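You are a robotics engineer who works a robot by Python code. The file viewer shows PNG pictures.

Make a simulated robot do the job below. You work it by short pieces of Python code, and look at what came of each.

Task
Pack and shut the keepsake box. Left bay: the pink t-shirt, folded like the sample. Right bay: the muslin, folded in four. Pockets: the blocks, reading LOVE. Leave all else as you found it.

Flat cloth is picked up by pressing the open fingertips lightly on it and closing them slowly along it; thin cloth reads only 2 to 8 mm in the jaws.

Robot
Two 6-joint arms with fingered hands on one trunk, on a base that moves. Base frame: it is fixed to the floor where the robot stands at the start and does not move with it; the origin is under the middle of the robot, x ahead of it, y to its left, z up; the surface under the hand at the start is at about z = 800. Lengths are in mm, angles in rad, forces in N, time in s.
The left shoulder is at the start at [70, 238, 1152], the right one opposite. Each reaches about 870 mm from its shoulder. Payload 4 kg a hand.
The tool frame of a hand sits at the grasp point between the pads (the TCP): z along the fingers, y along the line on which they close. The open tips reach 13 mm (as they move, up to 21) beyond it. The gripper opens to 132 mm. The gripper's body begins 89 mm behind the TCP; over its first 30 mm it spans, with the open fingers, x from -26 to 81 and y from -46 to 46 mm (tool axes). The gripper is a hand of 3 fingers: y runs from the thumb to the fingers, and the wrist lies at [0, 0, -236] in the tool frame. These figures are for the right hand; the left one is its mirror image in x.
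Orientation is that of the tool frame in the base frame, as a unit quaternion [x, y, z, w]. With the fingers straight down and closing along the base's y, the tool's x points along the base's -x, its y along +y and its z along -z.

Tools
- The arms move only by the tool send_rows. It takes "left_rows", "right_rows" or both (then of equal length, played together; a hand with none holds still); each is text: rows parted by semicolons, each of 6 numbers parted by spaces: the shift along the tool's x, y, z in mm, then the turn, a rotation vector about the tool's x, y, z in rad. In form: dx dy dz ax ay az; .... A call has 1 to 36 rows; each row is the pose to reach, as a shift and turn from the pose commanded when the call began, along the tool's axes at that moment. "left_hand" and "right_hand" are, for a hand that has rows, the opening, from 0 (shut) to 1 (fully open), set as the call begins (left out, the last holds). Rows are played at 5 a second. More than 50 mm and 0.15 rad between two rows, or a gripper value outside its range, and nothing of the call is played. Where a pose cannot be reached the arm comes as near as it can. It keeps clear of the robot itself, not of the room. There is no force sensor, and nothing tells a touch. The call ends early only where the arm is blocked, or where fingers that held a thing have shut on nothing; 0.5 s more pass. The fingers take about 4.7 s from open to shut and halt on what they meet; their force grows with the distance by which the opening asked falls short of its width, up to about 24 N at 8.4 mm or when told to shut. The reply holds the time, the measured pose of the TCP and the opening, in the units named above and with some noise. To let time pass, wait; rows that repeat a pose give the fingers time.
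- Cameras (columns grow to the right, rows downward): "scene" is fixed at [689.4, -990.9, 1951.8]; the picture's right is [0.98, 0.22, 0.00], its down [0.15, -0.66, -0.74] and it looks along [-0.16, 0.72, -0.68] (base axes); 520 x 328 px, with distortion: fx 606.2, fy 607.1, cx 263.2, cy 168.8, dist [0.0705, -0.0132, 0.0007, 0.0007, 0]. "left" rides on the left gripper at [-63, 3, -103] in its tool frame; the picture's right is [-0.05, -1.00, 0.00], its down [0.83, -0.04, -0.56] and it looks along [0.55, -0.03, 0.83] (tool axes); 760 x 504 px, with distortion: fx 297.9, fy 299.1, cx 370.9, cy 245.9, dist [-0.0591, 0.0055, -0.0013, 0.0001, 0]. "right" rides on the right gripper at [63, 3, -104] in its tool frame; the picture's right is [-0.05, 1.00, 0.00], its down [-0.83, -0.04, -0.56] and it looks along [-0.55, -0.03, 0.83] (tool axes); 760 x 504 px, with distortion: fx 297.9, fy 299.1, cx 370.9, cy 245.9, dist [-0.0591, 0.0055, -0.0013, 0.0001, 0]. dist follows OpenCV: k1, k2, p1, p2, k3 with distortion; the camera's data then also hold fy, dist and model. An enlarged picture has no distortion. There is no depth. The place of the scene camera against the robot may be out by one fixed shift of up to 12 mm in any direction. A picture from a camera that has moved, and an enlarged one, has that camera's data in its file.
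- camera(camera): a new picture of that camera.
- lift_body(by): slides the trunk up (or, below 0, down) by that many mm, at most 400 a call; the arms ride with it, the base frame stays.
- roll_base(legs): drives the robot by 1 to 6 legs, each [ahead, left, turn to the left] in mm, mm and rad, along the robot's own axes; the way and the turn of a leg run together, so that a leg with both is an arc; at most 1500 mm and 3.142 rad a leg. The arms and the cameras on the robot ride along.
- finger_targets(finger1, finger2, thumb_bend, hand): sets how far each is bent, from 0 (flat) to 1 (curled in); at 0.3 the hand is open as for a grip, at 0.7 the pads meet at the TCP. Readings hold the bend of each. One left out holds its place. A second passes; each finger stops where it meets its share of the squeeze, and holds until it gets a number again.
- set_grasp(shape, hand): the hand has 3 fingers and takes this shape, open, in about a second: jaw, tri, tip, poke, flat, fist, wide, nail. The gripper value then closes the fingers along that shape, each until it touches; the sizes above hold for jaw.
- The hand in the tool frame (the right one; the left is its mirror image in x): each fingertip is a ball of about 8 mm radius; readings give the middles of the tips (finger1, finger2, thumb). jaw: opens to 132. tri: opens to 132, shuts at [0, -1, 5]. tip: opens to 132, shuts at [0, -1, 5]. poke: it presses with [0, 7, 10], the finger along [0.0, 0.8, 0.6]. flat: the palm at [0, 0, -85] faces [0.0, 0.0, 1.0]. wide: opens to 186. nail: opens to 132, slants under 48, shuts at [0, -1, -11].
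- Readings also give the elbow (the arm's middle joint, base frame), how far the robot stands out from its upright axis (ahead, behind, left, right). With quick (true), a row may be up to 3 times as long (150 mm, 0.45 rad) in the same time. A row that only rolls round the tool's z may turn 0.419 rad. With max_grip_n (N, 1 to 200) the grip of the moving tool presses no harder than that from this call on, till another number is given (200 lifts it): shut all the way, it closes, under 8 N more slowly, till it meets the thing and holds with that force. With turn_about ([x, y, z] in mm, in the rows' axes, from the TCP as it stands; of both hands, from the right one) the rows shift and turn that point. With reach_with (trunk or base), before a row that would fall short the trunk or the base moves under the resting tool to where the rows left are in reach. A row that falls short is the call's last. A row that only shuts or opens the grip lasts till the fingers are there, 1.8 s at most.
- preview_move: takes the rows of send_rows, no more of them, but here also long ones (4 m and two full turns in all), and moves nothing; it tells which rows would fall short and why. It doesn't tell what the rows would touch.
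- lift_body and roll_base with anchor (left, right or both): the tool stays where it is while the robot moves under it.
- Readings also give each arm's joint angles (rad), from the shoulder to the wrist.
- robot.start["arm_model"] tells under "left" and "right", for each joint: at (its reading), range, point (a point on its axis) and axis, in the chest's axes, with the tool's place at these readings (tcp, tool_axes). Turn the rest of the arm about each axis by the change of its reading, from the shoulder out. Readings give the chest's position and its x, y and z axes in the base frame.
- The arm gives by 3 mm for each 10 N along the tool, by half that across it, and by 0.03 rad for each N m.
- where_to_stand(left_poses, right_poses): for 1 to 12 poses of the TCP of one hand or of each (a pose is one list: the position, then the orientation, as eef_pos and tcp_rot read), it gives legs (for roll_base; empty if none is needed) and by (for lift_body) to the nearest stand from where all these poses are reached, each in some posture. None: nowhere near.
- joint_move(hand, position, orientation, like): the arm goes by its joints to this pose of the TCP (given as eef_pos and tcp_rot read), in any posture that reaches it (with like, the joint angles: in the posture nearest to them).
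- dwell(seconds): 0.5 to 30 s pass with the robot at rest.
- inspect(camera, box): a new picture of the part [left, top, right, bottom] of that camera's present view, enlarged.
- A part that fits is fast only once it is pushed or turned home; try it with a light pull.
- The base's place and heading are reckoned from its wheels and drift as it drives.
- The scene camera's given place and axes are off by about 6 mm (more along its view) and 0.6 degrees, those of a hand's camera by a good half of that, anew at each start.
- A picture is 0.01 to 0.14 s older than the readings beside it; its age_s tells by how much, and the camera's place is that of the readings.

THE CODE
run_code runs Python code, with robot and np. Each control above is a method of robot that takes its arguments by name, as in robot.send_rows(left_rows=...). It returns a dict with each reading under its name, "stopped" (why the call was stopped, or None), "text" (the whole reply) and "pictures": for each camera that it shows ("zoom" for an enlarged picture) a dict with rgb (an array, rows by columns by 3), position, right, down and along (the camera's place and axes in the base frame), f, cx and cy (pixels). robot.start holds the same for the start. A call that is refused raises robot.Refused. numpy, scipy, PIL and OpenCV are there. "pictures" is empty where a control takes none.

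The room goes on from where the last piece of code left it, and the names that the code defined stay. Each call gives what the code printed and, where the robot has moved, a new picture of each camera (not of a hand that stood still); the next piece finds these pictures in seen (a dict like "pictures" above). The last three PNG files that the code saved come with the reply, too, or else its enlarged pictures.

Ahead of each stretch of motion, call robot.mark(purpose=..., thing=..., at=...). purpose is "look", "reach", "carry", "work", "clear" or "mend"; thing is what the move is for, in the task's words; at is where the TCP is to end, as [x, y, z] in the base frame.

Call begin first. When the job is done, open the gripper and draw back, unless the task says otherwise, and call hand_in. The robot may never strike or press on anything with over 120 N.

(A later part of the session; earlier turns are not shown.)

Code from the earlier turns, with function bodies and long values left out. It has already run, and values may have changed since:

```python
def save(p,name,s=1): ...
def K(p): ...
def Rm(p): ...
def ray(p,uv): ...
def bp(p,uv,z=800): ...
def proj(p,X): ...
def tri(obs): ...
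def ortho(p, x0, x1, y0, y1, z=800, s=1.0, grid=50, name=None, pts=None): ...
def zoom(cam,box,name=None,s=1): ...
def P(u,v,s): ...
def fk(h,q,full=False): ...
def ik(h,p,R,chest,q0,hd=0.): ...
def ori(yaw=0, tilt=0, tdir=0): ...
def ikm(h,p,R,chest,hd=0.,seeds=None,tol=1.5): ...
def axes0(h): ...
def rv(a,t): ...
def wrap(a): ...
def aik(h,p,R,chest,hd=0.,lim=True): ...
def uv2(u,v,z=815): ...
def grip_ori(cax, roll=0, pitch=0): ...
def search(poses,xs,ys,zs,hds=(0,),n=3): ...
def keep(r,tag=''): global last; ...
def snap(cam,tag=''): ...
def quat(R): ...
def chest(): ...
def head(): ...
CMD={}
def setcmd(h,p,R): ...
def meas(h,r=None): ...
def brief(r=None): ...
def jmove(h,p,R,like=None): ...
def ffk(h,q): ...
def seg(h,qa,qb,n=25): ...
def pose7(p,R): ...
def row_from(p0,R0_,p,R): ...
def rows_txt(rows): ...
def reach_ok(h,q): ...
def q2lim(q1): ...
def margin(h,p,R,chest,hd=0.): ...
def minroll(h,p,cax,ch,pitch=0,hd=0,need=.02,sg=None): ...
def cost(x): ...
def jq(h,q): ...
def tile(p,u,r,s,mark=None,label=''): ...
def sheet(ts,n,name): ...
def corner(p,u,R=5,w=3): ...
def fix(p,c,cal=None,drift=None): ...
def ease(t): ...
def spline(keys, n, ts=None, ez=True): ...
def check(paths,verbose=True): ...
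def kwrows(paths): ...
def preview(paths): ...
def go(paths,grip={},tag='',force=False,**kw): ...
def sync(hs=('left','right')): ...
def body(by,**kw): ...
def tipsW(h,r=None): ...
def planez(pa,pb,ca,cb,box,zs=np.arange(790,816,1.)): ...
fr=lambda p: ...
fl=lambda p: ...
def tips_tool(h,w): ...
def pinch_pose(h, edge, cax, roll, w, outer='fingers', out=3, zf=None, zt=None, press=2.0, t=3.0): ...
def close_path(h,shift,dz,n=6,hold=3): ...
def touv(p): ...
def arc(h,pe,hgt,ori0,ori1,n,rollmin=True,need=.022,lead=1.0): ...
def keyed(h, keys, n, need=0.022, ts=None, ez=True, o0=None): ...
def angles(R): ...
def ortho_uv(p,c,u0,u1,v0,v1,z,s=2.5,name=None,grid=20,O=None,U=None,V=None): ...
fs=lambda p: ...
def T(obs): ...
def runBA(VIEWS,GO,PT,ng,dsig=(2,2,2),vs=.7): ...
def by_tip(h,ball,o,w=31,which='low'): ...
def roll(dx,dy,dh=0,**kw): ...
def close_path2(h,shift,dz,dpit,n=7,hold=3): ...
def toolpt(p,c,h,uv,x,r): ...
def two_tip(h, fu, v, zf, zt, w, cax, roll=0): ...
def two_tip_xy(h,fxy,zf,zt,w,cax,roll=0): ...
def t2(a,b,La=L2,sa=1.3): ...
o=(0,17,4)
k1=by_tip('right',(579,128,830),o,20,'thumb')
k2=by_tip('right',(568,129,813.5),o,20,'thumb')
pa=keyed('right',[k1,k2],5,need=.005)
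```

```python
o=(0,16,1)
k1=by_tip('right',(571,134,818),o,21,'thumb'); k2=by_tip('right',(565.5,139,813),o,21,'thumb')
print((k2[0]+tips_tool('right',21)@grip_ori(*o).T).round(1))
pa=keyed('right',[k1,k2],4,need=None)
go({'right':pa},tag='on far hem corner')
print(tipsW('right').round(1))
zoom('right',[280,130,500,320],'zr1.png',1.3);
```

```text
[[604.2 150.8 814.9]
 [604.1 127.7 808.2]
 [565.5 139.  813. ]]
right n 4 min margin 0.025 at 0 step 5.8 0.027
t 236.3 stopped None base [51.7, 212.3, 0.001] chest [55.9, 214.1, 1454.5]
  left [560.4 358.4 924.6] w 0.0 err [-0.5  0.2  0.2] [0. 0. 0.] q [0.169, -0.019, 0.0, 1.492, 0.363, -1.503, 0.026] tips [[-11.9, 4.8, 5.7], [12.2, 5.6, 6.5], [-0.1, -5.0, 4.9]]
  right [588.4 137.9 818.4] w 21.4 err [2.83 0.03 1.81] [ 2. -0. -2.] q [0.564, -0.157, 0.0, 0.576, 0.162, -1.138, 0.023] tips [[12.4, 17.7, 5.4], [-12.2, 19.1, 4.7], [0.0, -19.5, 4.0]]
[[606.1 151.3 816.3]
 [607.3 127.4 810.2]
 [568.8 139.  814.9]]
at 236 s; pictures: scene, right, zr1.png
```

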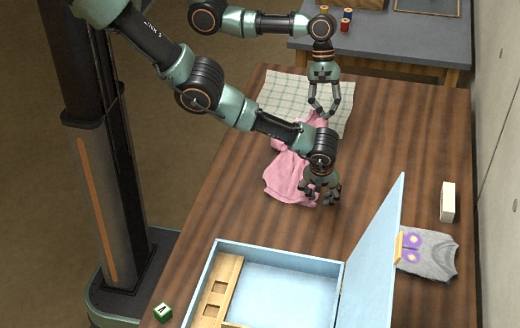

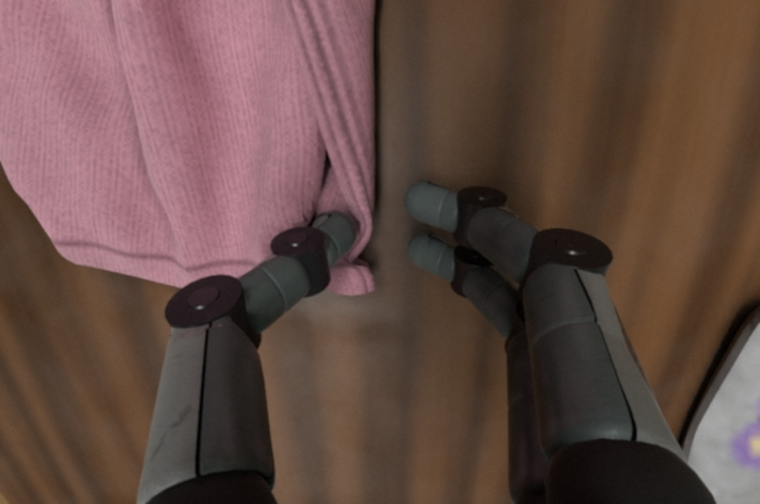

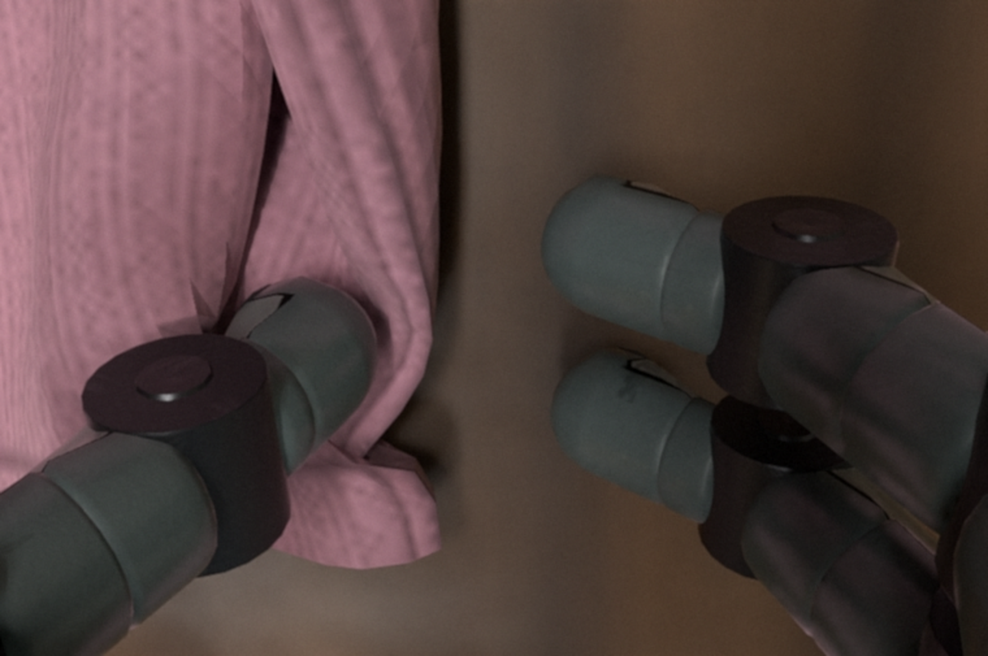

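```python
go({'right':close_path2('right',-10,1.5,0,n=5,hold=2)},{'right':0},tag='pinch far hem')
print(tipsW('right').round(1))
zoom('right',[280,130,500,320],'zr1.png',1.3);
```

```text
right n 7 min margin 0.055 at 4 step 2.0 0.0
t 238.2 stopped None base [51.7, 212.3, 0.001] chest [56.1, 214.2, 1454.4]
  left [560.5 358.4 924.4] w 0.0 err [-0.4  0.2  0. ] [0. 0. 0.] q [0.169, -0.019, 0.0, 1.491, 0.363, -1.503, 0.026] tips [[-11.9, 4.8, 5.7], [12.2, 5.6, 6.5], [-0.1, -5.0, 4.9]]
  right [576.8 137.8 819.3] w 0.0 err [ 1.23 -0.07  1.21] [ 2.  3. -1.] q [0.492, -0.162, 0.0, 0.696, 0.15, -1.192, 0.03] tips [[11.8, 4.3, 7.3], [-12.0, 4.9, 5.5], [0.3, -7.0, 6.2]]
[[581.  151.2 815.5]
 [581.5 127.8 810.6]
 [569.7 139.8 813.6]]
at 239 s; pictures: scene, right, zr1.png
```

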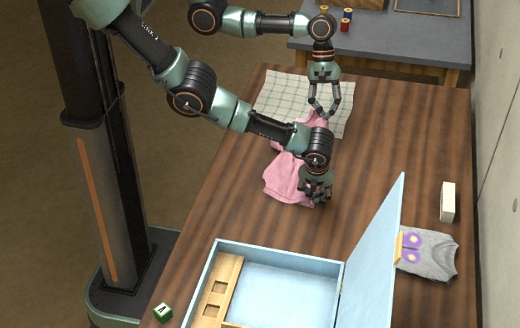

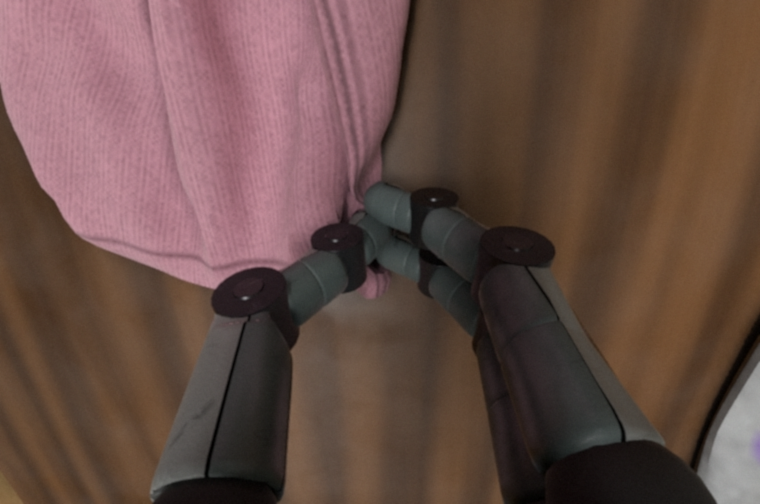

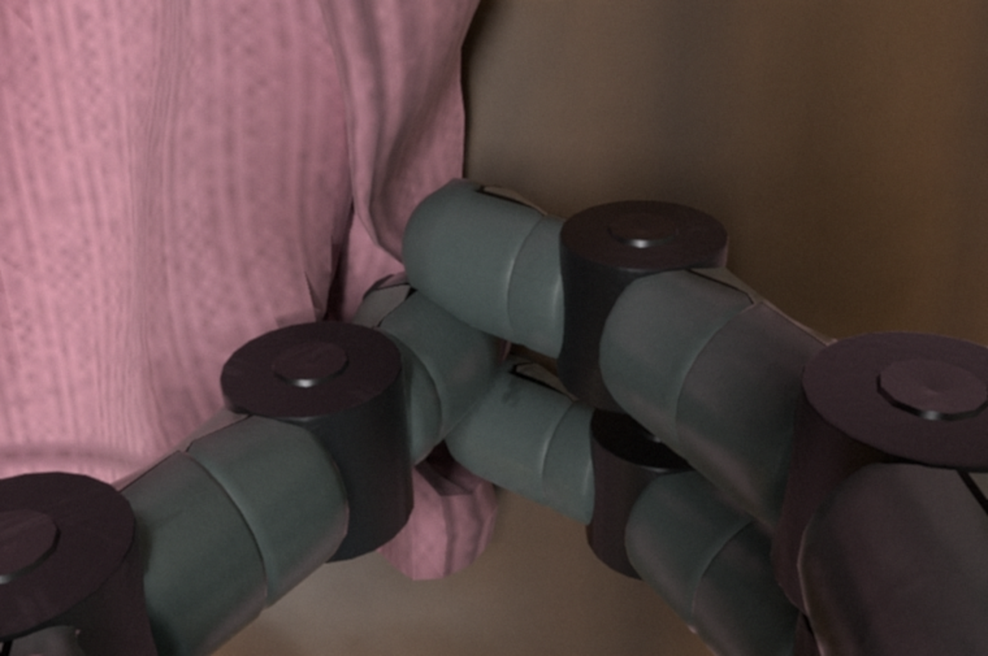

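```python
robot.mark(purpose='mend',thing='pink t-shirt',at=[560,85,940])
pr_=keyed('right',[((573,130,855),(0,17,0)),((560,88,940),(0,19,-8))],7)
pl_=keyed('left',[((558,362,945),(0,-22,-10))],7)
go({'right':pr_,'left':pl_},tag='raise hem')
zoom('scene',[225,80,385,230],'zs.png',1.7);
```

```text
right n 7 min margin 0.027 at 3 step 25.3 0.037
left n 7 min margin 0.146 at 0 step 4.0 0.012
t 240.6 stopped None base [51.7, 212.3, 0.001] chest [56.1, 213.9, 1454.4]
  left [558.2 362.3 945.1] w 0.0 err [0.2 0.3 0.1] [ 1.  4. -3.] q [0.161, -0.007, 0.0, 1.567, 0.379, -1.559, -0.012] tips [[-11.9, 4.8, 5.7], [12.2, 5.6, 6.5], [-0.1, -5.0, 4.9]]
  right [559.8  88.3 939.7] w 0.0 err [-0.2  0.3 -0.3] [1. 7. 5.] q [0.185, -0.091, 0.0, 1.531, 0.241, -1.58, 0.005] tips [[12.0, 2.1, 6.1], [-12.3, 6.0, 5.7], [-0.4, -3.5, 4.9]]
at 241 s; pictures: scene, right, left, zs.png
```

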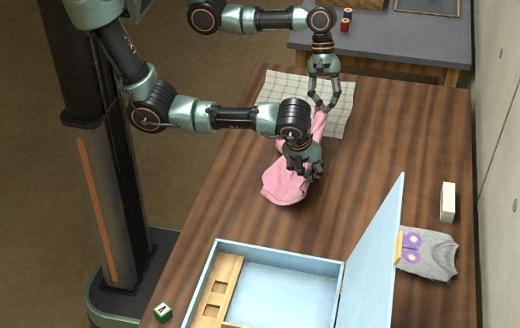

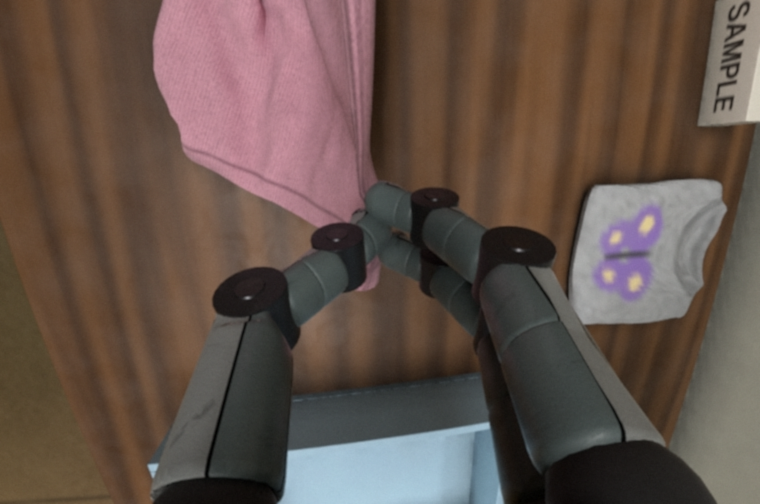

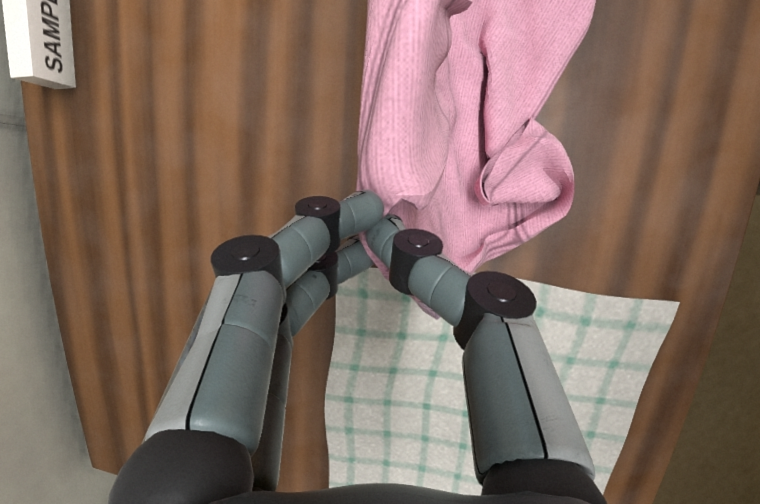

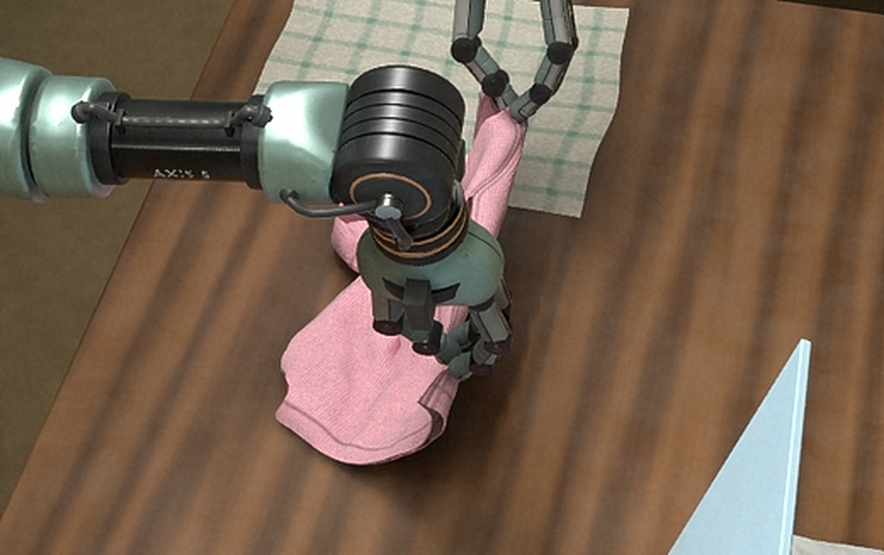

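```python
body(37)
pr_=keyed('right',[((540,84,1075),(0,20,-15)),((520,80,1190),(0,22,-30))],10)
pl_=keyed('left',[((540,354,1078),(0,-22,-15)),((520,350,1190),(0,-23,-30))],10)
go({'right':pr_,'left':pl_},tag='hang')
zoom('scene',[215,20,415,230],'zs.png',1.7);
```

```text
t 247.3 stopped None base [51.6, 212.3, 0.001] chest [56.4, 213.9, 1491.5]
  left [558.3 361.8 981.9] w 0.0 err [0. 0. 0.] [0. 0. 0.] q [0.159, -0.007, 0.0, 1.567, 0.377, -1.557, -0.012] tips [[-11.9, 4.8, 5.7], [12.2, 5.6, 6.5], [-0.1, -5.0, 4.9]]
  right [560.5  88.4 976.6] w 0.0 err [0. 0. 0.] [0. 0. 0.] q [0.187, -0.093, 0.0, 1.529, 0.241, -1.578, 0.005] tips [[12.0, 2.1, 6.1], [-12.3, 6.0, 5.7], [-0.4, -3.5, 4.9]]
right n 10 min margin 0.039 at 7 step 29.1 0.057
left n 10 min margin 0.085 at 9 step 28.4 0.056
t 250.6 stopped None base [51.6, 212.3, 0.001] chest [55.3, 213.6, 1491.5]
  left [ 519.2  349.6 1190. ] w 0.0 err [-0.8 -0.4  0. ] [-1. -7.  4.] q [0.04, -0.086, 0.0, 2.33, 0.339, -1.836, 0.051] tips [[-11.7, 4.0, 5.2], [12.2, 5.6, 6.5], [-0.1, -5.0, 4.9]]
  right [ 519.3   80.2 1189.8] w 0.0 err [-0.7  0.2 -0.2] [ 1.  0. -7.] q [0.042, -0.122, 0.0, 2.334, 0.284, -1.855, 0.031] tips [[12.0, 2.1, 6.1], [-12.3, 6.0, 5.7], [0.4, -4.8, 4.4]]
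at 251 s; pictures: scene, right, left, zs.png
```

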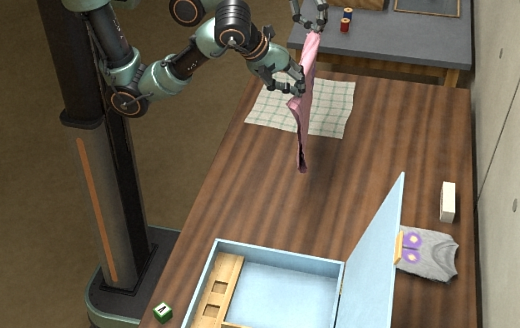

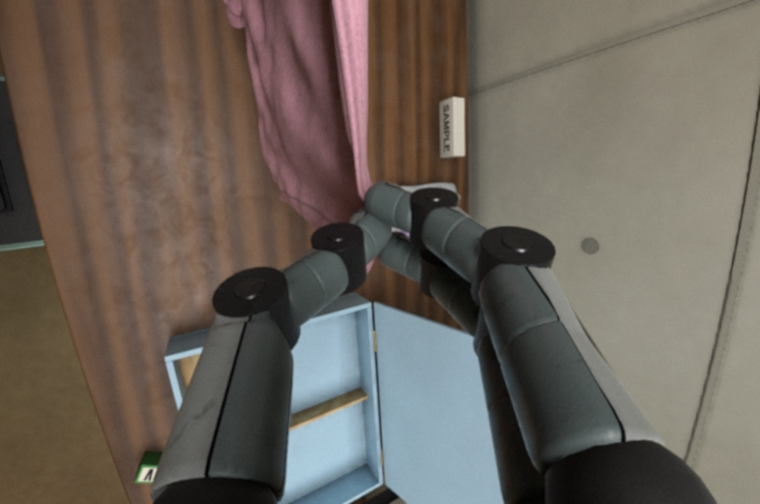

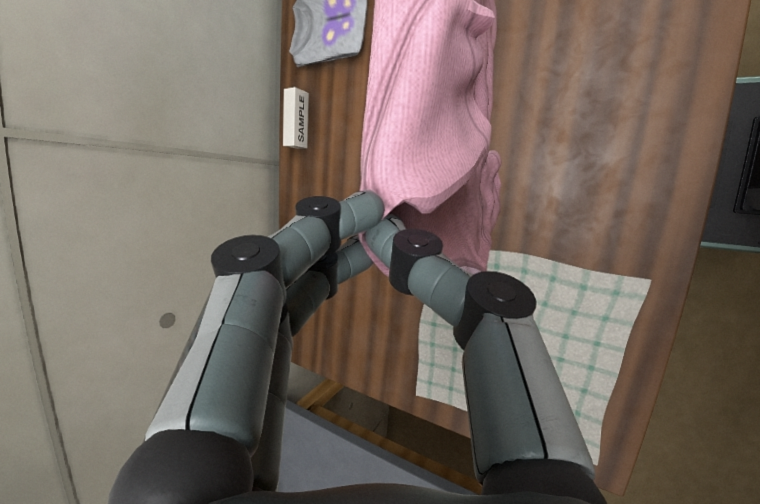

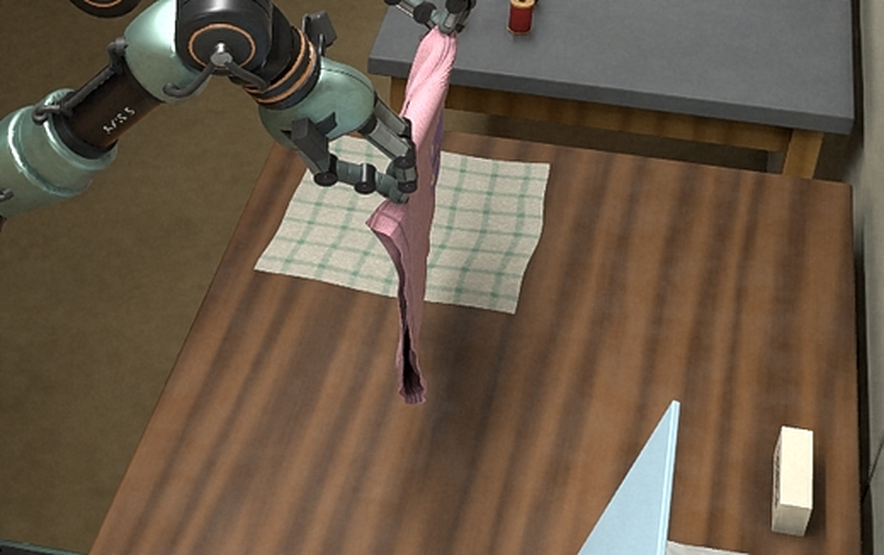

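```python
zl1=zoom('left',[400,60,560,300],'zl1.png',1.4)
zr1=zoom('right',[200,0,380,240],'zr1.png',1.4)
zs=zoom('scene',[275,125,335,185],'zs.png',1.6)
```

```text
at 258 s; pictures: zl1.png, zr1.png, zs.png
```

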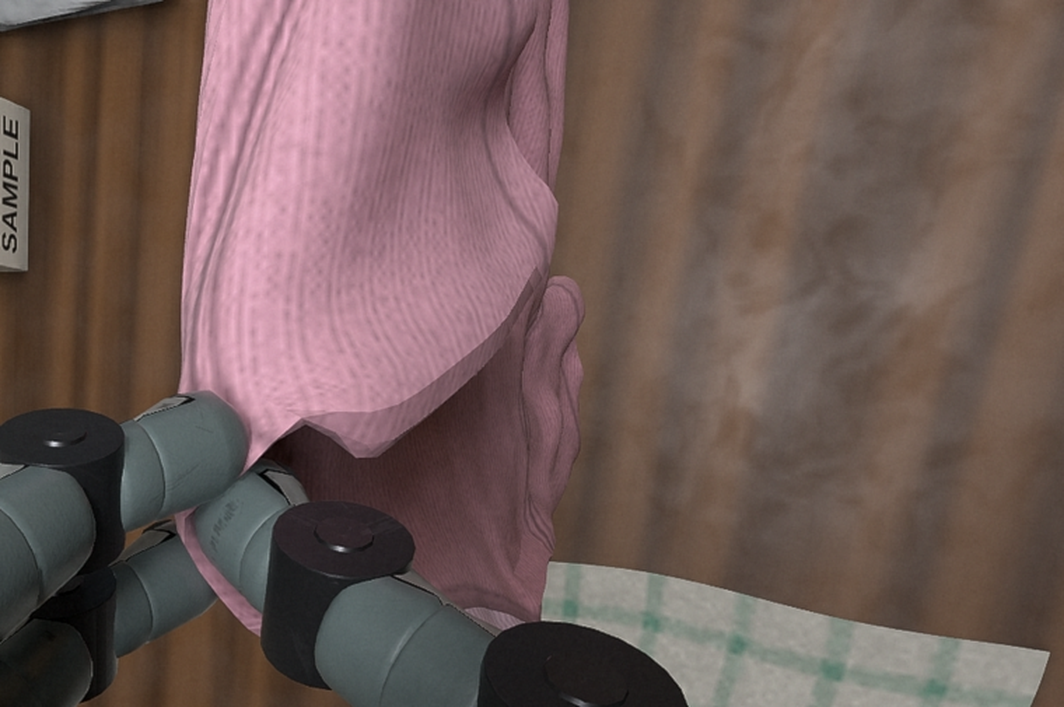

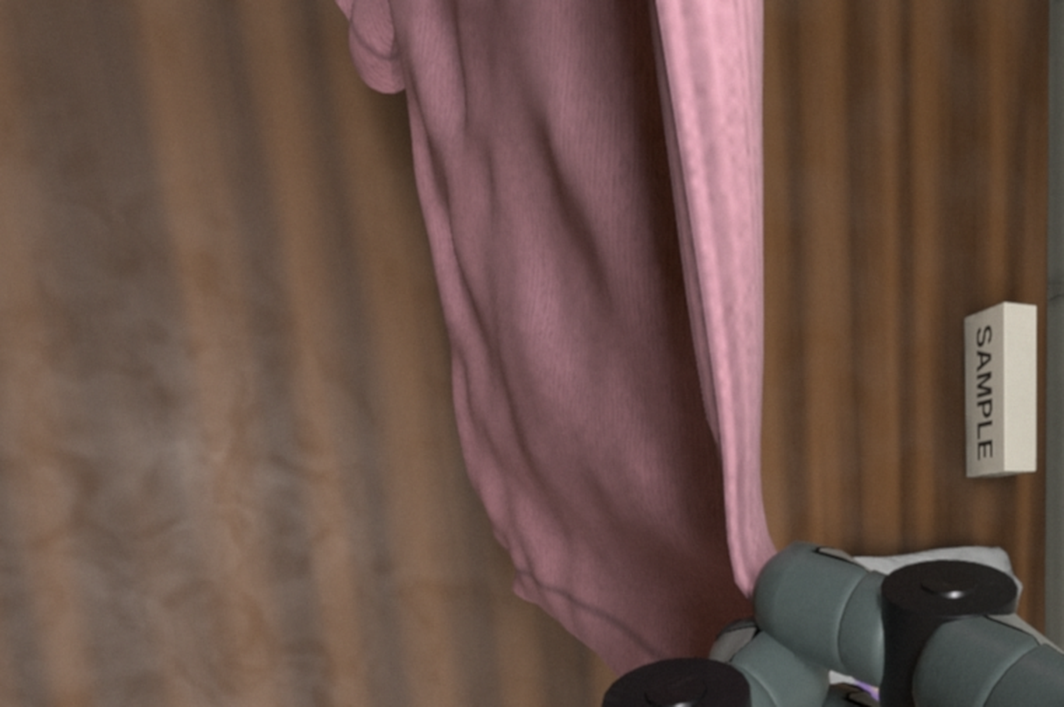

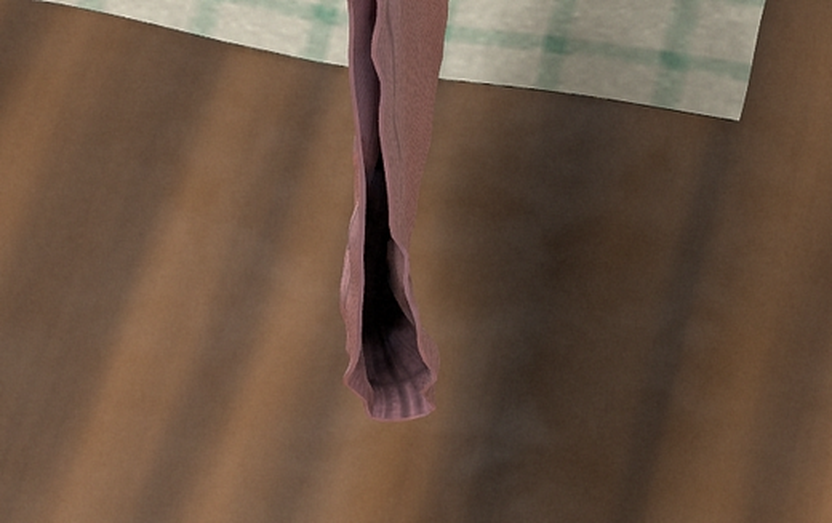

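```python
robot.mark(purpose='mend',thing='pink t-shirt',at=[545,70,945])
roll(-140,-8)
keysR=[((352,70,1152),(0,22,-36)),((362,70,1125),(0,22,-33)),((415,70,1068),(0,21,-22)),((535,70,955),(0,19,-16))]
keysL=[((352,342,1148),(0,-23,-36)),((362,342,1118),(0,-23,-33)),((415,343,1058),(0,-22,-22)),((535,345,945),(0,-20,-16))]
pr_=keyed('right',keysR,16); pl_=keyed('left',keysL,16)
go({'right':pr_,'left':pl_},tag='lay 1')
zoom('scene',[215,60,395,230],'zs.png',1.7);
```

```text
t 260.8 stopped None base [-88.4, 204.6, 0.002] chest [-85.9, 205.4, 1491.5]
  left [ 378.5  342.2 1190.5] w 0.0 err [0. 0. 0.] [0. 0. 0.] q [0.042, -0.082, 0.0, 2.328, 0.342, -1.836, 0.054] tips [[-11.7, 4.0, 5.2], [12.2, 5.6, 6.5], [-0.1, -5.0, 4.9]]
  right [ 379.    72.4 1190. ] w 0.0 err [0. 0. 0.] [0. 0. 0.] q [0.044, -0.12, 0.0, 2.332, 0.284, -1.855, 0.033] tips [[12.0, 2.1, 6.1], [-12.3, 6.0, 5.7], [0.4, -4.8, 4.4]]
right n 16 min margin 0.029 at 0 step 26.4 0.067
left n 16 min margin 0.074 at 1 step 26.9 0.068
t 265.3 stopped None base [-88.2, 204.6, 0.002] chest [-82.4, 205.3, 1491.5]
  left [536.  344.6 945.1] w 0.0 err [ 1.  -0.4  0.1] [ 1.  0. -4.] q [0.497, -0.038, 0.0, 0.965, 0.337, -1.201, -0.126] tips [[-11.7, 4.0, 5.2], [12.2, 5.6, 6.5], [-0.1, -5.0, 4.9]]
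  right [535.6  69.9 954.8] w 0.0 err [ 0.6 -0.1 -0.2] [ 3. -4.  0.] q [0.475, -0.044, 0.0, 1.033, 0.307, -1.234, -0.091] tips [[12.0, 2.1, 6.1], [-12.3, 6.0, 5.7], [0.5, -4.7, 5.5]]
at 266 s; pictures: scene, right, left, zs.png
```

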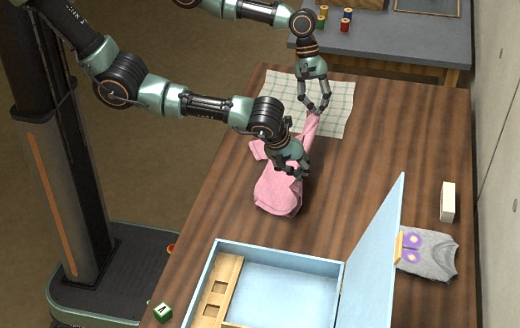

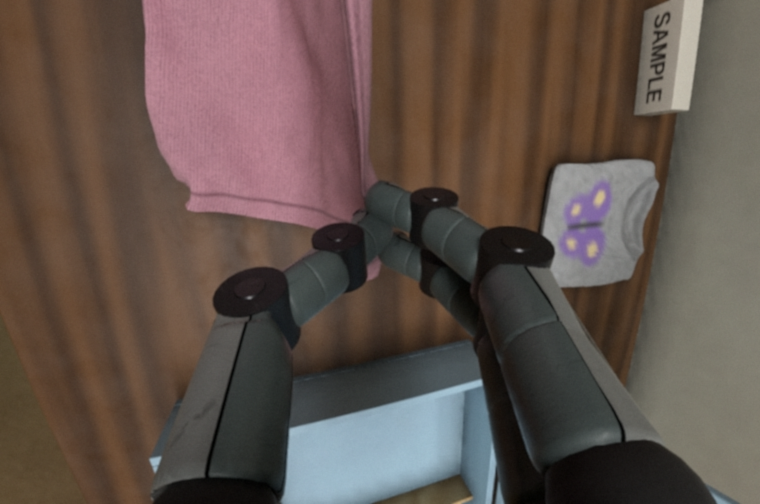

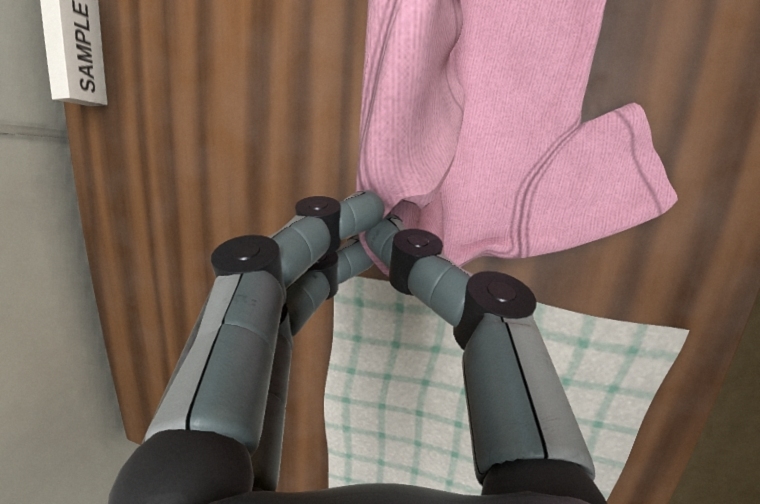

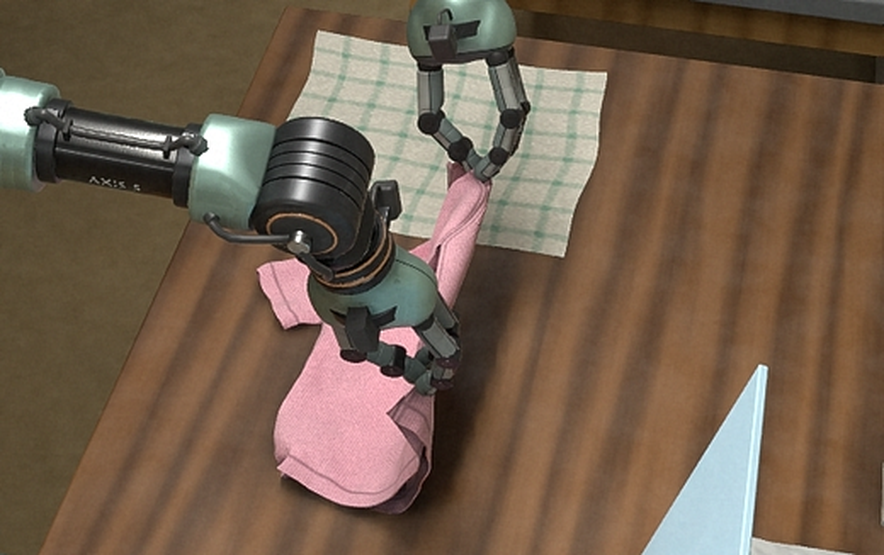

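```python
robot.mark(purpose='mend',thing='pink t-shirt',at=[675,70,828])
roll(205,0,anchor='both')
pr_=keyed('right',[((600,70,935),(0,18,-8))],4); pl_=keyed('left',[((590,347,925),(0,-18,-8))],4)
go({'right':pr_,'left':pl_},tag='lay 2')
body(-60)
pr_=keyed('right',[((668,70,842),(0,15,0))],5); pl_=keyed('left',[((650,348,842),(0,-15,0))],5)
go({'right':pr_,'left':pl_},tag='lay 3')
zoom('scene',[225,90,405,240],'zs.png',1.7);
```

```text
t 271.7 stopped None base [120.2, 207.8, 0.009] chest [119.2, 206.0, 1491.6]
  left [534.2 344.5 945.5] w 0.0 err [0. 0. 0.] [0. 0. 0.] q [-0.192, -0.073, 0.0, 1.817, 0.29, -1.367, -0.101] tips [[-11.7, 4.0, 5.2], [12.2, 5.6, 6.5], [-0.1, -5.0, 4.9]]
  right [535.1  70.6 955.4] w 0.0 err [0. 0. 0.] [0. 0. 0.] q [-0.199, -0.089, 0.0, 1.857, 0.258, -1.391, -0.086] tips [[12.0, 2.1, 6.1], [-12.3, 6.0, 5.7], [0.5, -4.7, 5.5]]
right n 4 min margin 0.081 at 0 step 21.2 0.045
left n 4 min margin 0.081 at 0 step 18.6 0.045
t 274.1 stopped None base [120.1, 207.8, 0.009] chest [121.4, 206.1, 1491.5]
  left [591.  346.8 924.1] w 0.0 err [ 1.  -0.2 -0.9] [ 1.  2. -2.] q [0.079, -0.07, 0.0, 1.499, 0.246, -1.447, -0.044] tips [[-11.7, 4.0, 5.2], [12.2, 5.6, 6.5], [-0.1, -5.0, 4.9]]
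  right [600.7  70.  934.8] w 0.0 err [ 0.7  0.  -0.2] [-2.  0.  2.] q [0.099, -0.073, 0.0, 1.51, 0.239, -1.47, -0.026] tips [[12.0, 2.1, 6.1], [-12.3, 6.0, 5.7], [0.5, -4.7, 5.5]]
t 275.8 stopped None base [120.1, 207.8, 0.009] chest [120.5, 206.0, 1431.5]
  left [590.8 346.7 864.6] w 0.0 err [0. 0. 0.] [0. 0. 0.] q [0.08, -0.07, 0.0, 1.499, 0.248, -1.445, -0.044] tips [[-11.7, 4.0, 5.2], [12.2, 5.6, 6.5], [-0.1, -5.0, 4.9]]
  right [600.2  70.1 875.5] w 0.0 err [0. 0. 0.] [0. 0. 0.] q [0.099, -0.073, 0.0, 1.51, 0.239, -1.47, -0.024] tips [[12.0, 2.1, 6.1], [-12.3, 6.0, 5.7], [0.5, -4.7, 5.5]]
right n 5 min margin 0.094 at 0 step 20.1 0.04
left n 5 min margin 0.087 at 0 step 16.8 0.04
t 277.7 stopped None base [120.1, 207.8, 0.009] chest [121.5, 206.1, 1431.6]
  left [649.6 348.8 841.4] w 0.0 err [-0.4  0.8 -0.6] [-2.  0.  3.] q [0.403, -0.07, 0.0, 1.011, 0.202, -1.41, -0.009] tips [[-11.7, 4.0, 5.2], [12.2, 5.6, 6.5], [-0.1, -5.0, 4.9]]
  right [668.   69.6 840.9] w 0.0 err [ 0.  -0.4 -1.1] [ 4.  4. -1.] q [0.48, -0.068, 0.0, 0.892, 0.209, -1.368, -0.005] tips [[12.0, 2.1, 6.1], [-12.3, 6.0, 5.7], [0.3, -4.3, 4.5]]
at 279 s; pictures: scene, right, left, zs.png
```

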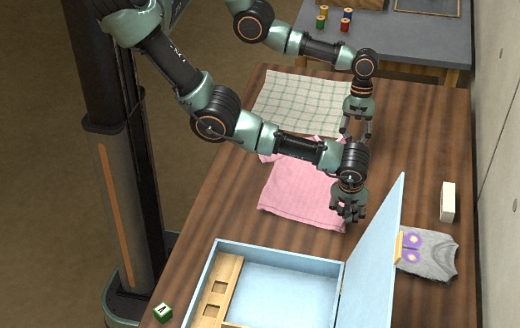

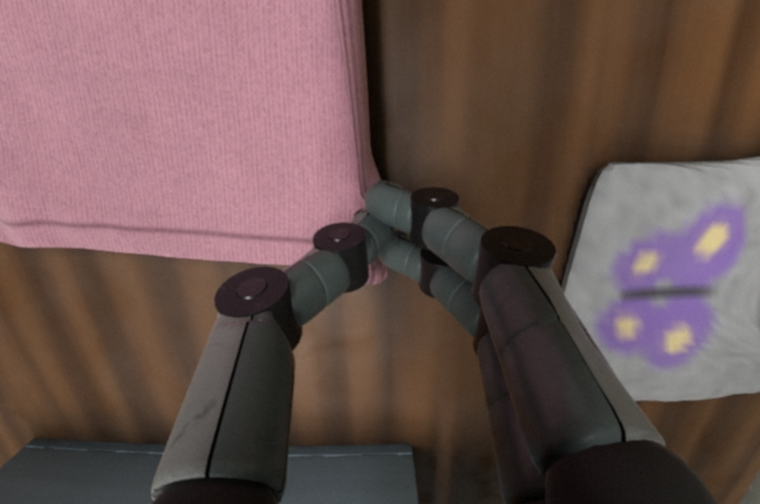

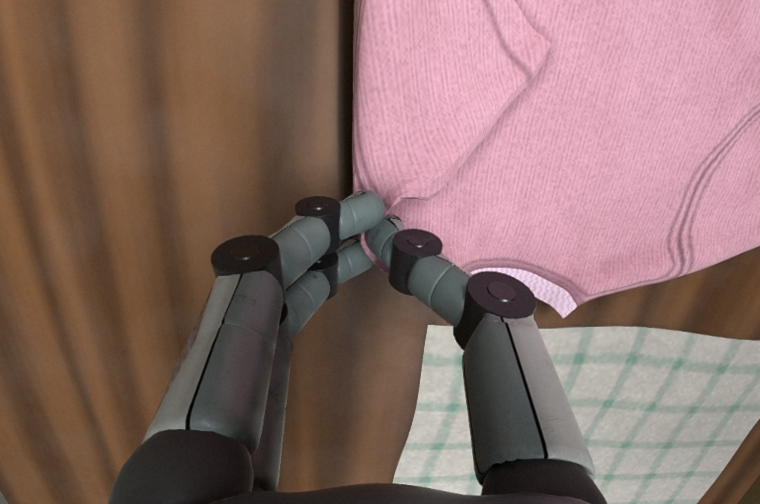

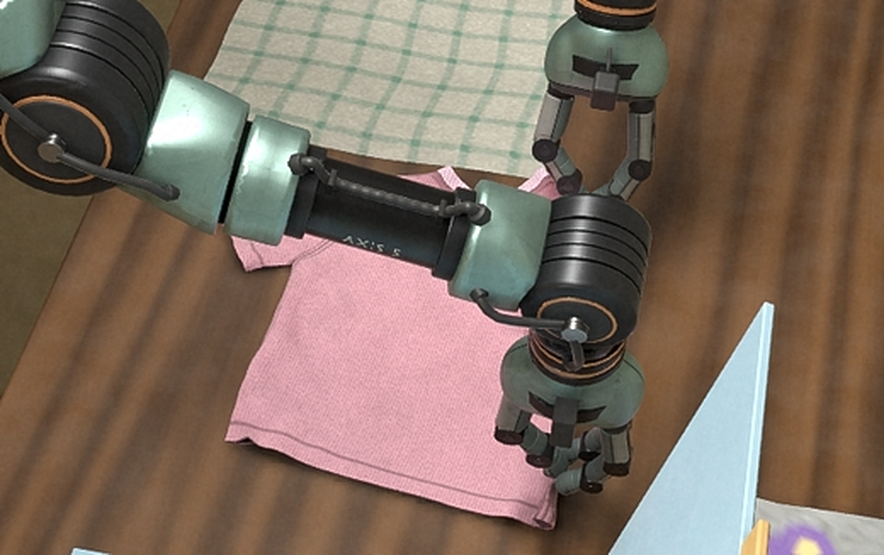

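```python
pl=snap('left'); pr=snap('right'); zs=zoom('scene',[225,90,405,240])
a=ortho(fix(zs,'scene'),280,760,0,460,z=805,s=1.7,grid=50,name='o1.png')
b=ortho(fix(pl,'left'),380,760,160,460,z=808,s=2.2,grid=20,name='o2.png')
c_=ortho(fix(pr,'right'),380,760,0,240,z=806,s=2.2,grid=20,name='o3.png')
```

```text
at 279 s; pictures: o1.png, o2.png, o3.png
```

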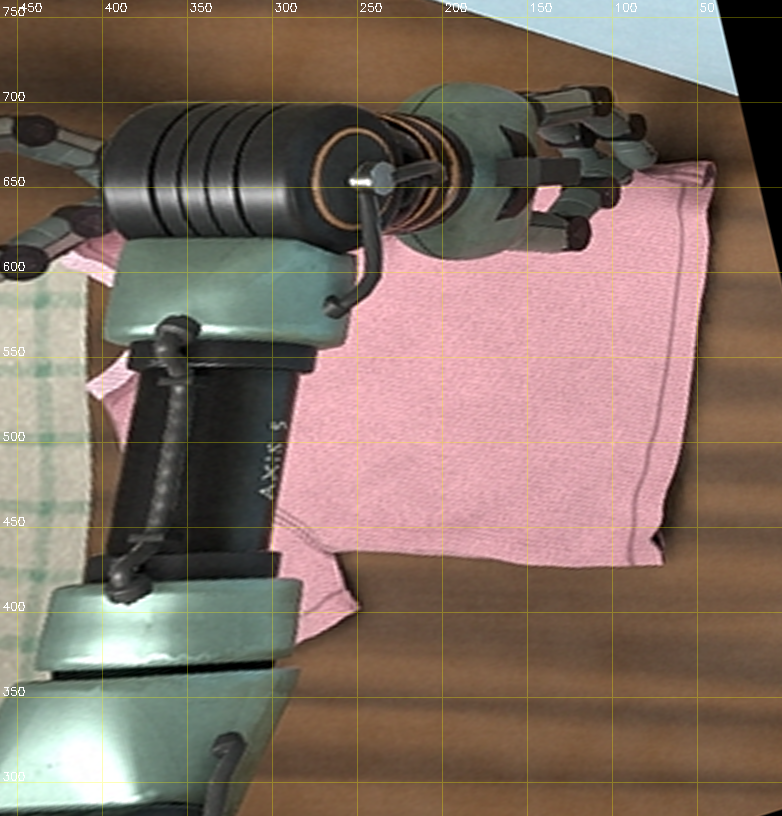

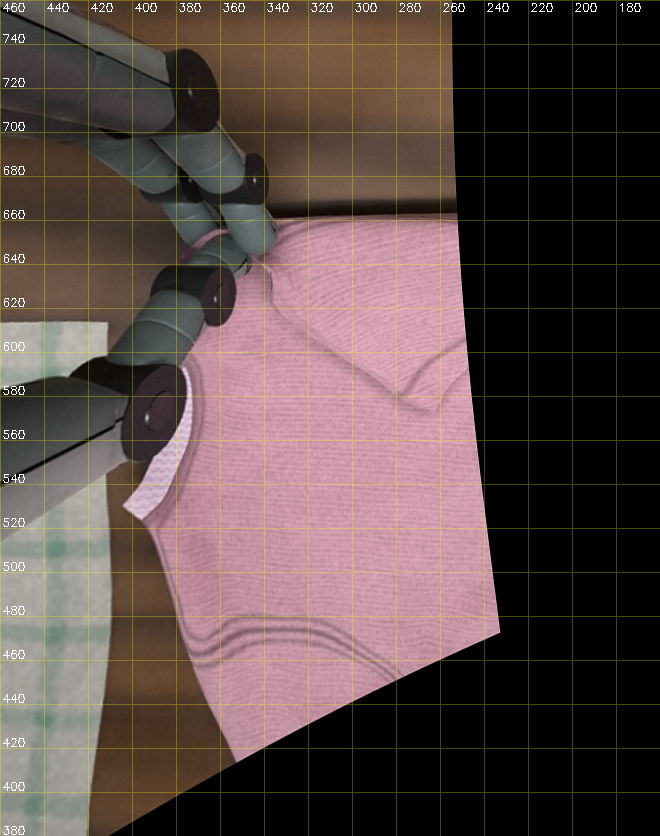

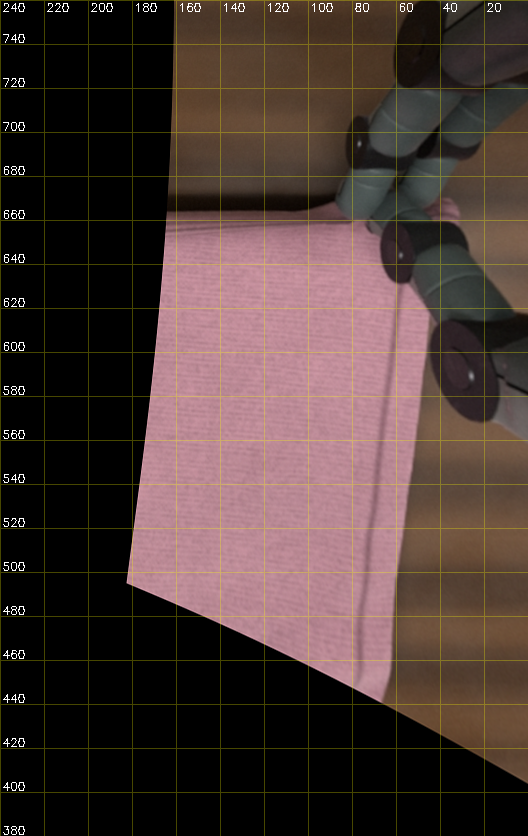

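```python
robot.mark(purpose='mend',thing='pink t-shirt',at=[610,265,885])
pr_=keyed('right',[((686,73,823),(0,14,3))],3); pl_=keyed('left',[((664,354,821),(4,-13,3))],3)
go({'right':pr_,'left':pl_},tag='lay 4')
p,R=CMD['left']
pa=[(p+[2*i,0,0],R) for i in range(1,4)]
kc=CMD['left']; CMD['left']=pa[-1]
pa+=keyed('left',[(p+[12,4,30],(4,-13,0)),((625,320,895),(0,-16,-2))],6); CMD['left']=kc
go({'left':pa},{'left':24},tag='release far shoulder')
pl=snap('left'); b=ortho(fix(pl,'left'),480,780,160,430,z=808,s=2.8,grid=20,name='o2.png')
```

```text
right n 3 min margin 0.02 at 2 step 11.4 0.024
left n 3 min margin 0.106 at 2 step 11.2 0.04
t 280.1 stopped None base [120.1, 207.8, 0.009] chest [122.7, 206.0, 1431.5]
  left [664.6 354.6 820.8] w 0.0 err [ 0.6  0.6 -0.2] [-4. -1.  6.] q [0.536, -0.065, 0.0, 0.74, 0.185, -1.307, 0.059] tips [[-11.7, 4.0, 5.2], [12.2, 5.6, 6.5], [-0.1, -5.0, 4.9]]
  right [687.3  73.1 821.4] w 0.0 err [ 1.3  0.1 -1.6] [ 4.  3. -2.] q [0.731, -0.072, 0.0, 0.398, 0.215, -1.176, -0.026] tips [[12.0, 2.1, 6.1], [-12.3, 6.0, 5.7], [-0.4, -3.2, 4.4]]
left extra roll [0. 0. 0. 1. 1. 1.]
left n 9 min margin 0.023 at 8 step 24.7 0.034
t 282.6 stopped None base [120.1, 207.8, 0.009] chest [122.1, 206.0, 1431.6]
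  left [625.9 320.2 894.3] w 24.2 err [ 0.9  0.2 -0.7] [-2. -4.  6.] q [0.258, -0.136, 0.0, 1.37, 0.164, -1.581, 0.031] tips [[-12.3, 20.2, 5.0], [12.3, 20.5, 6.0], [0.1, -21.0, 4.0]]
  right [687.   73.1 821.6] w 0.0 err [ 1.   0.1 -1.4] [ 4.  3. -2.] q [0.735, -0.072, 0.0, 0.393, 0.215, -1.175, -0.026] tips [[12.0, 2.1, 6.1], [-12.3, 6.0, 5.7], [-1.3, -4.2, 5.4]]
at 283 s; pictures: scene, right, left, o2.png
```

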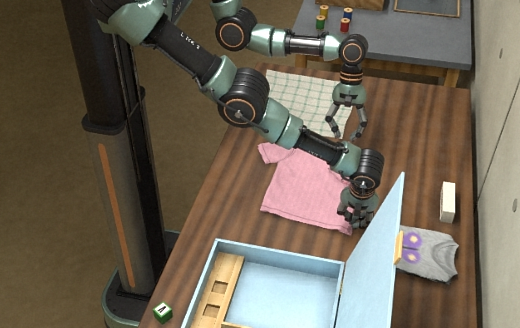

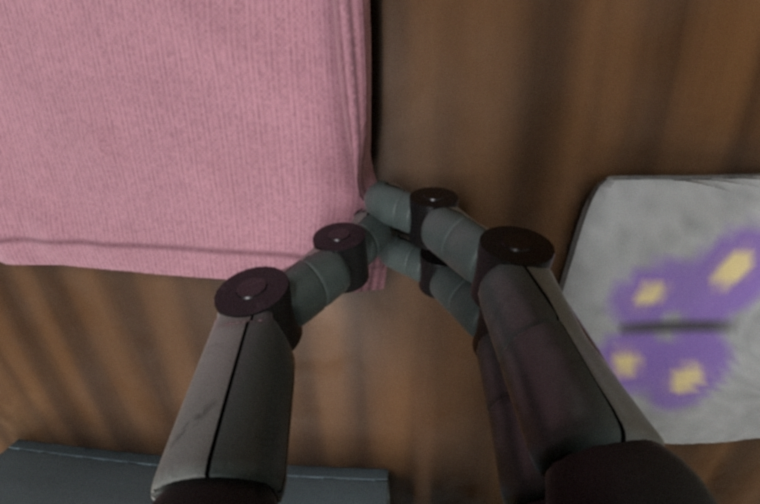

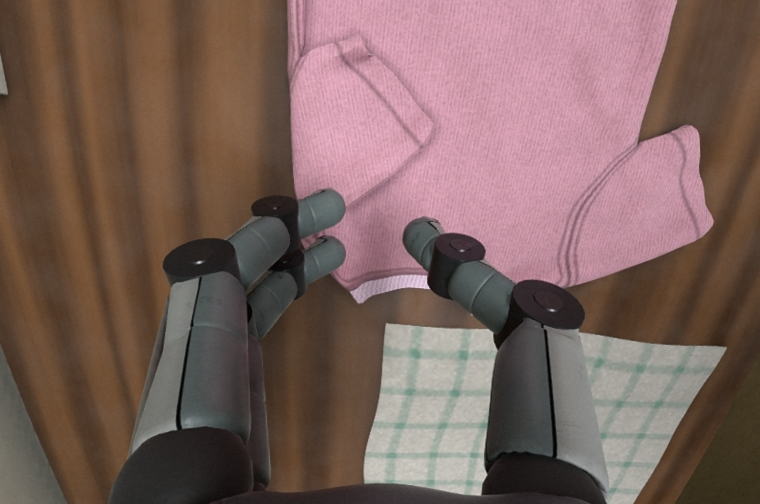

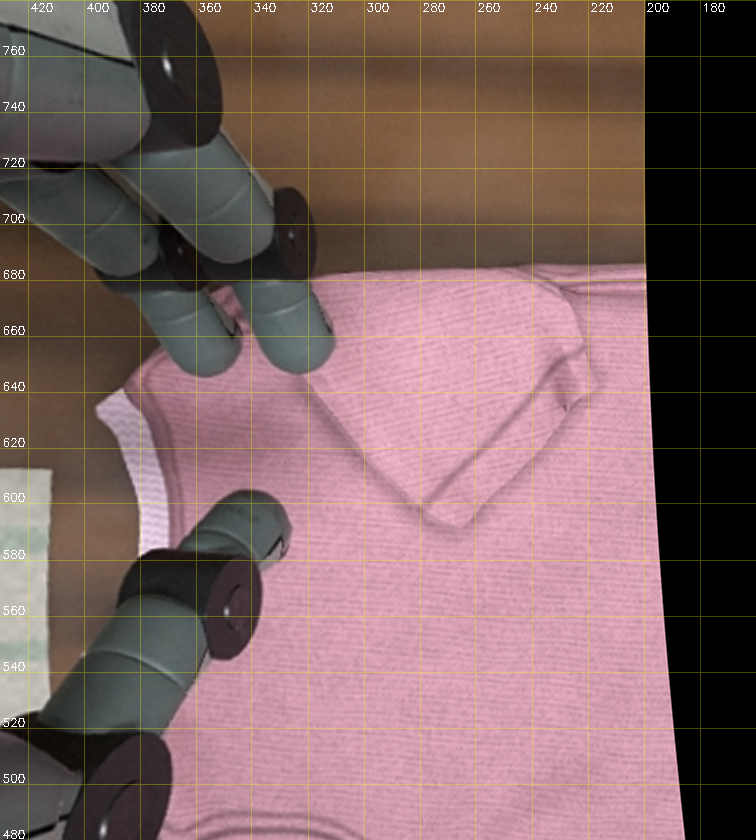

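```python
def tipmid(h):
    p,R=CMD[h]; return p+R@np.array([0,0,5.])
robot.mark(purpose='mend',thing='pink t-shirt',at=[604,245,820])
for cz in (1380,1360,1345,1330):
    ch=np.array([122,146,cz])
    print(cz,[margin('left',np.array(p,float),grip_ori(*o),ch,head())[0] for p,o in [((604,245,818),(0,-18,0)),((670,245,818),(0,-18,0)),((738,258,815),(0,-14,3)),((680,258,905),(0,-18,-5)),((585,258,835),(0,-18,-15))]],
      [margin('right',np.array(p,float),grip_ori(*o),ch,head())[0] for p,o in [((686,72,823),(0,25,3)),((655,72,875),(0,25,-5)),((600,72,825),(0,25,-15))]])
m=tipmid('right'); o=(0,25,2); pR=m-grip_ori(*o)@[0,0,5.]+[0,0,2]
go({'right':keyed('right',[(pR,o)],3,need=None)},tag='lean right')
body(-85,anchor='both')
roll(0,-60,anchor='right')
```

```text
1380 [-0.001, 0.081, -1, 0.065, -0.014] [0.12, 0.037, -0.006]
1360 [-0.01, 0.071, -1, 0.062, -0.026] [0.131, 0.031, -0.016]
1345 [-0.017, 0.065, -1, 0.06, -0.035] [0.124, 0.027, -0.025]
1330 [-0.023, 0.059, 0.022, 0.058, -0.044] [0.118, 0.024, -0.033]
right n 3 min margin -0.002 at 2 step 0.8 0.084
t 283.9 stopped None base [120.1, 207.8, 0.009] chest [121.8, 205.8, 1431.6]
  left [625.2 320.6 894.9] w 24.2 err [ 0.2  0.6 -0.1] [-1. -2.  4.] q [0.258, -0.136, 0.0, 1.374, 0.166, -1.583, 0.031] tips [[-12.3, 20.2, 5.0], [12.3, 20.5, 6.0], [0.1, -21.0, 4.0]]
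  right [686.8  71.4 822.4] w 0.0 err [ 0.9  -0.7  -2.28] [ 3.  3. -0.] q [0.806, 0.0, 0.0, 0.204, 0.497, -1.096, -0.236] tips [[12.0, 2.1, 6.1], [-12.3, 6.0, 5.7], [-1.3, -4.2, 5.4]]
t 286.8 stopped None base [120.1, 207.8, 0.009] chest [121.5, 205.8, 1347.3]
  left [625.5 320.7 895.1] w 24.2 err [0. 0. 0.] [0. 0. 0.] q [0.284, -0.164, 0.0, 1.602, 0.145, -1.836, 0.079] tips [[-12.3, 20.2, 5.0], [12.3, 20.5, 6.0], [0.1, -21.0, 4.0]]
  right [686.2  71.7 823.9] w 0.0 err [0. 0. 0.] [0. 0. 0.] q [0.538, -0.002, 0.0, 0.977, 0.436, -1.55, -0.003] tips [[12.0, 2.1, 6.1], [-12.3, 6.0, 5.7], [-1.3, -4.2, 5.4]]
t 289.3 stopped None base [118.7, 149.7, -0.0] chest [121.4, 146.1, 1347.3]
  left [625.5 259.9 894.9] w 24.2 err [0. 0. 0.] [0. 0. 0.] q [0.284, -0.164, 0.0, 1.6, 0.143, -1.834, 0.079] tips [[-12.3, 20.2, 5.0], [12.3, 20.5, 6.0], [0.1, -21.0, 4.0]]
  right [685.4  71.2 823.7] w 0.0 err [0. 0. 0.] [0. 0. 0.] q [0.546, -0.115, 0.0, 0.951, 0.34, -1.511, 0.051] tips [[12.0, 2.1, 6.1], [-12.3, 6.0, 5.7], [-1.3, -4.2, 5.4]]
at 290 s; pictures: scene, right, left
```

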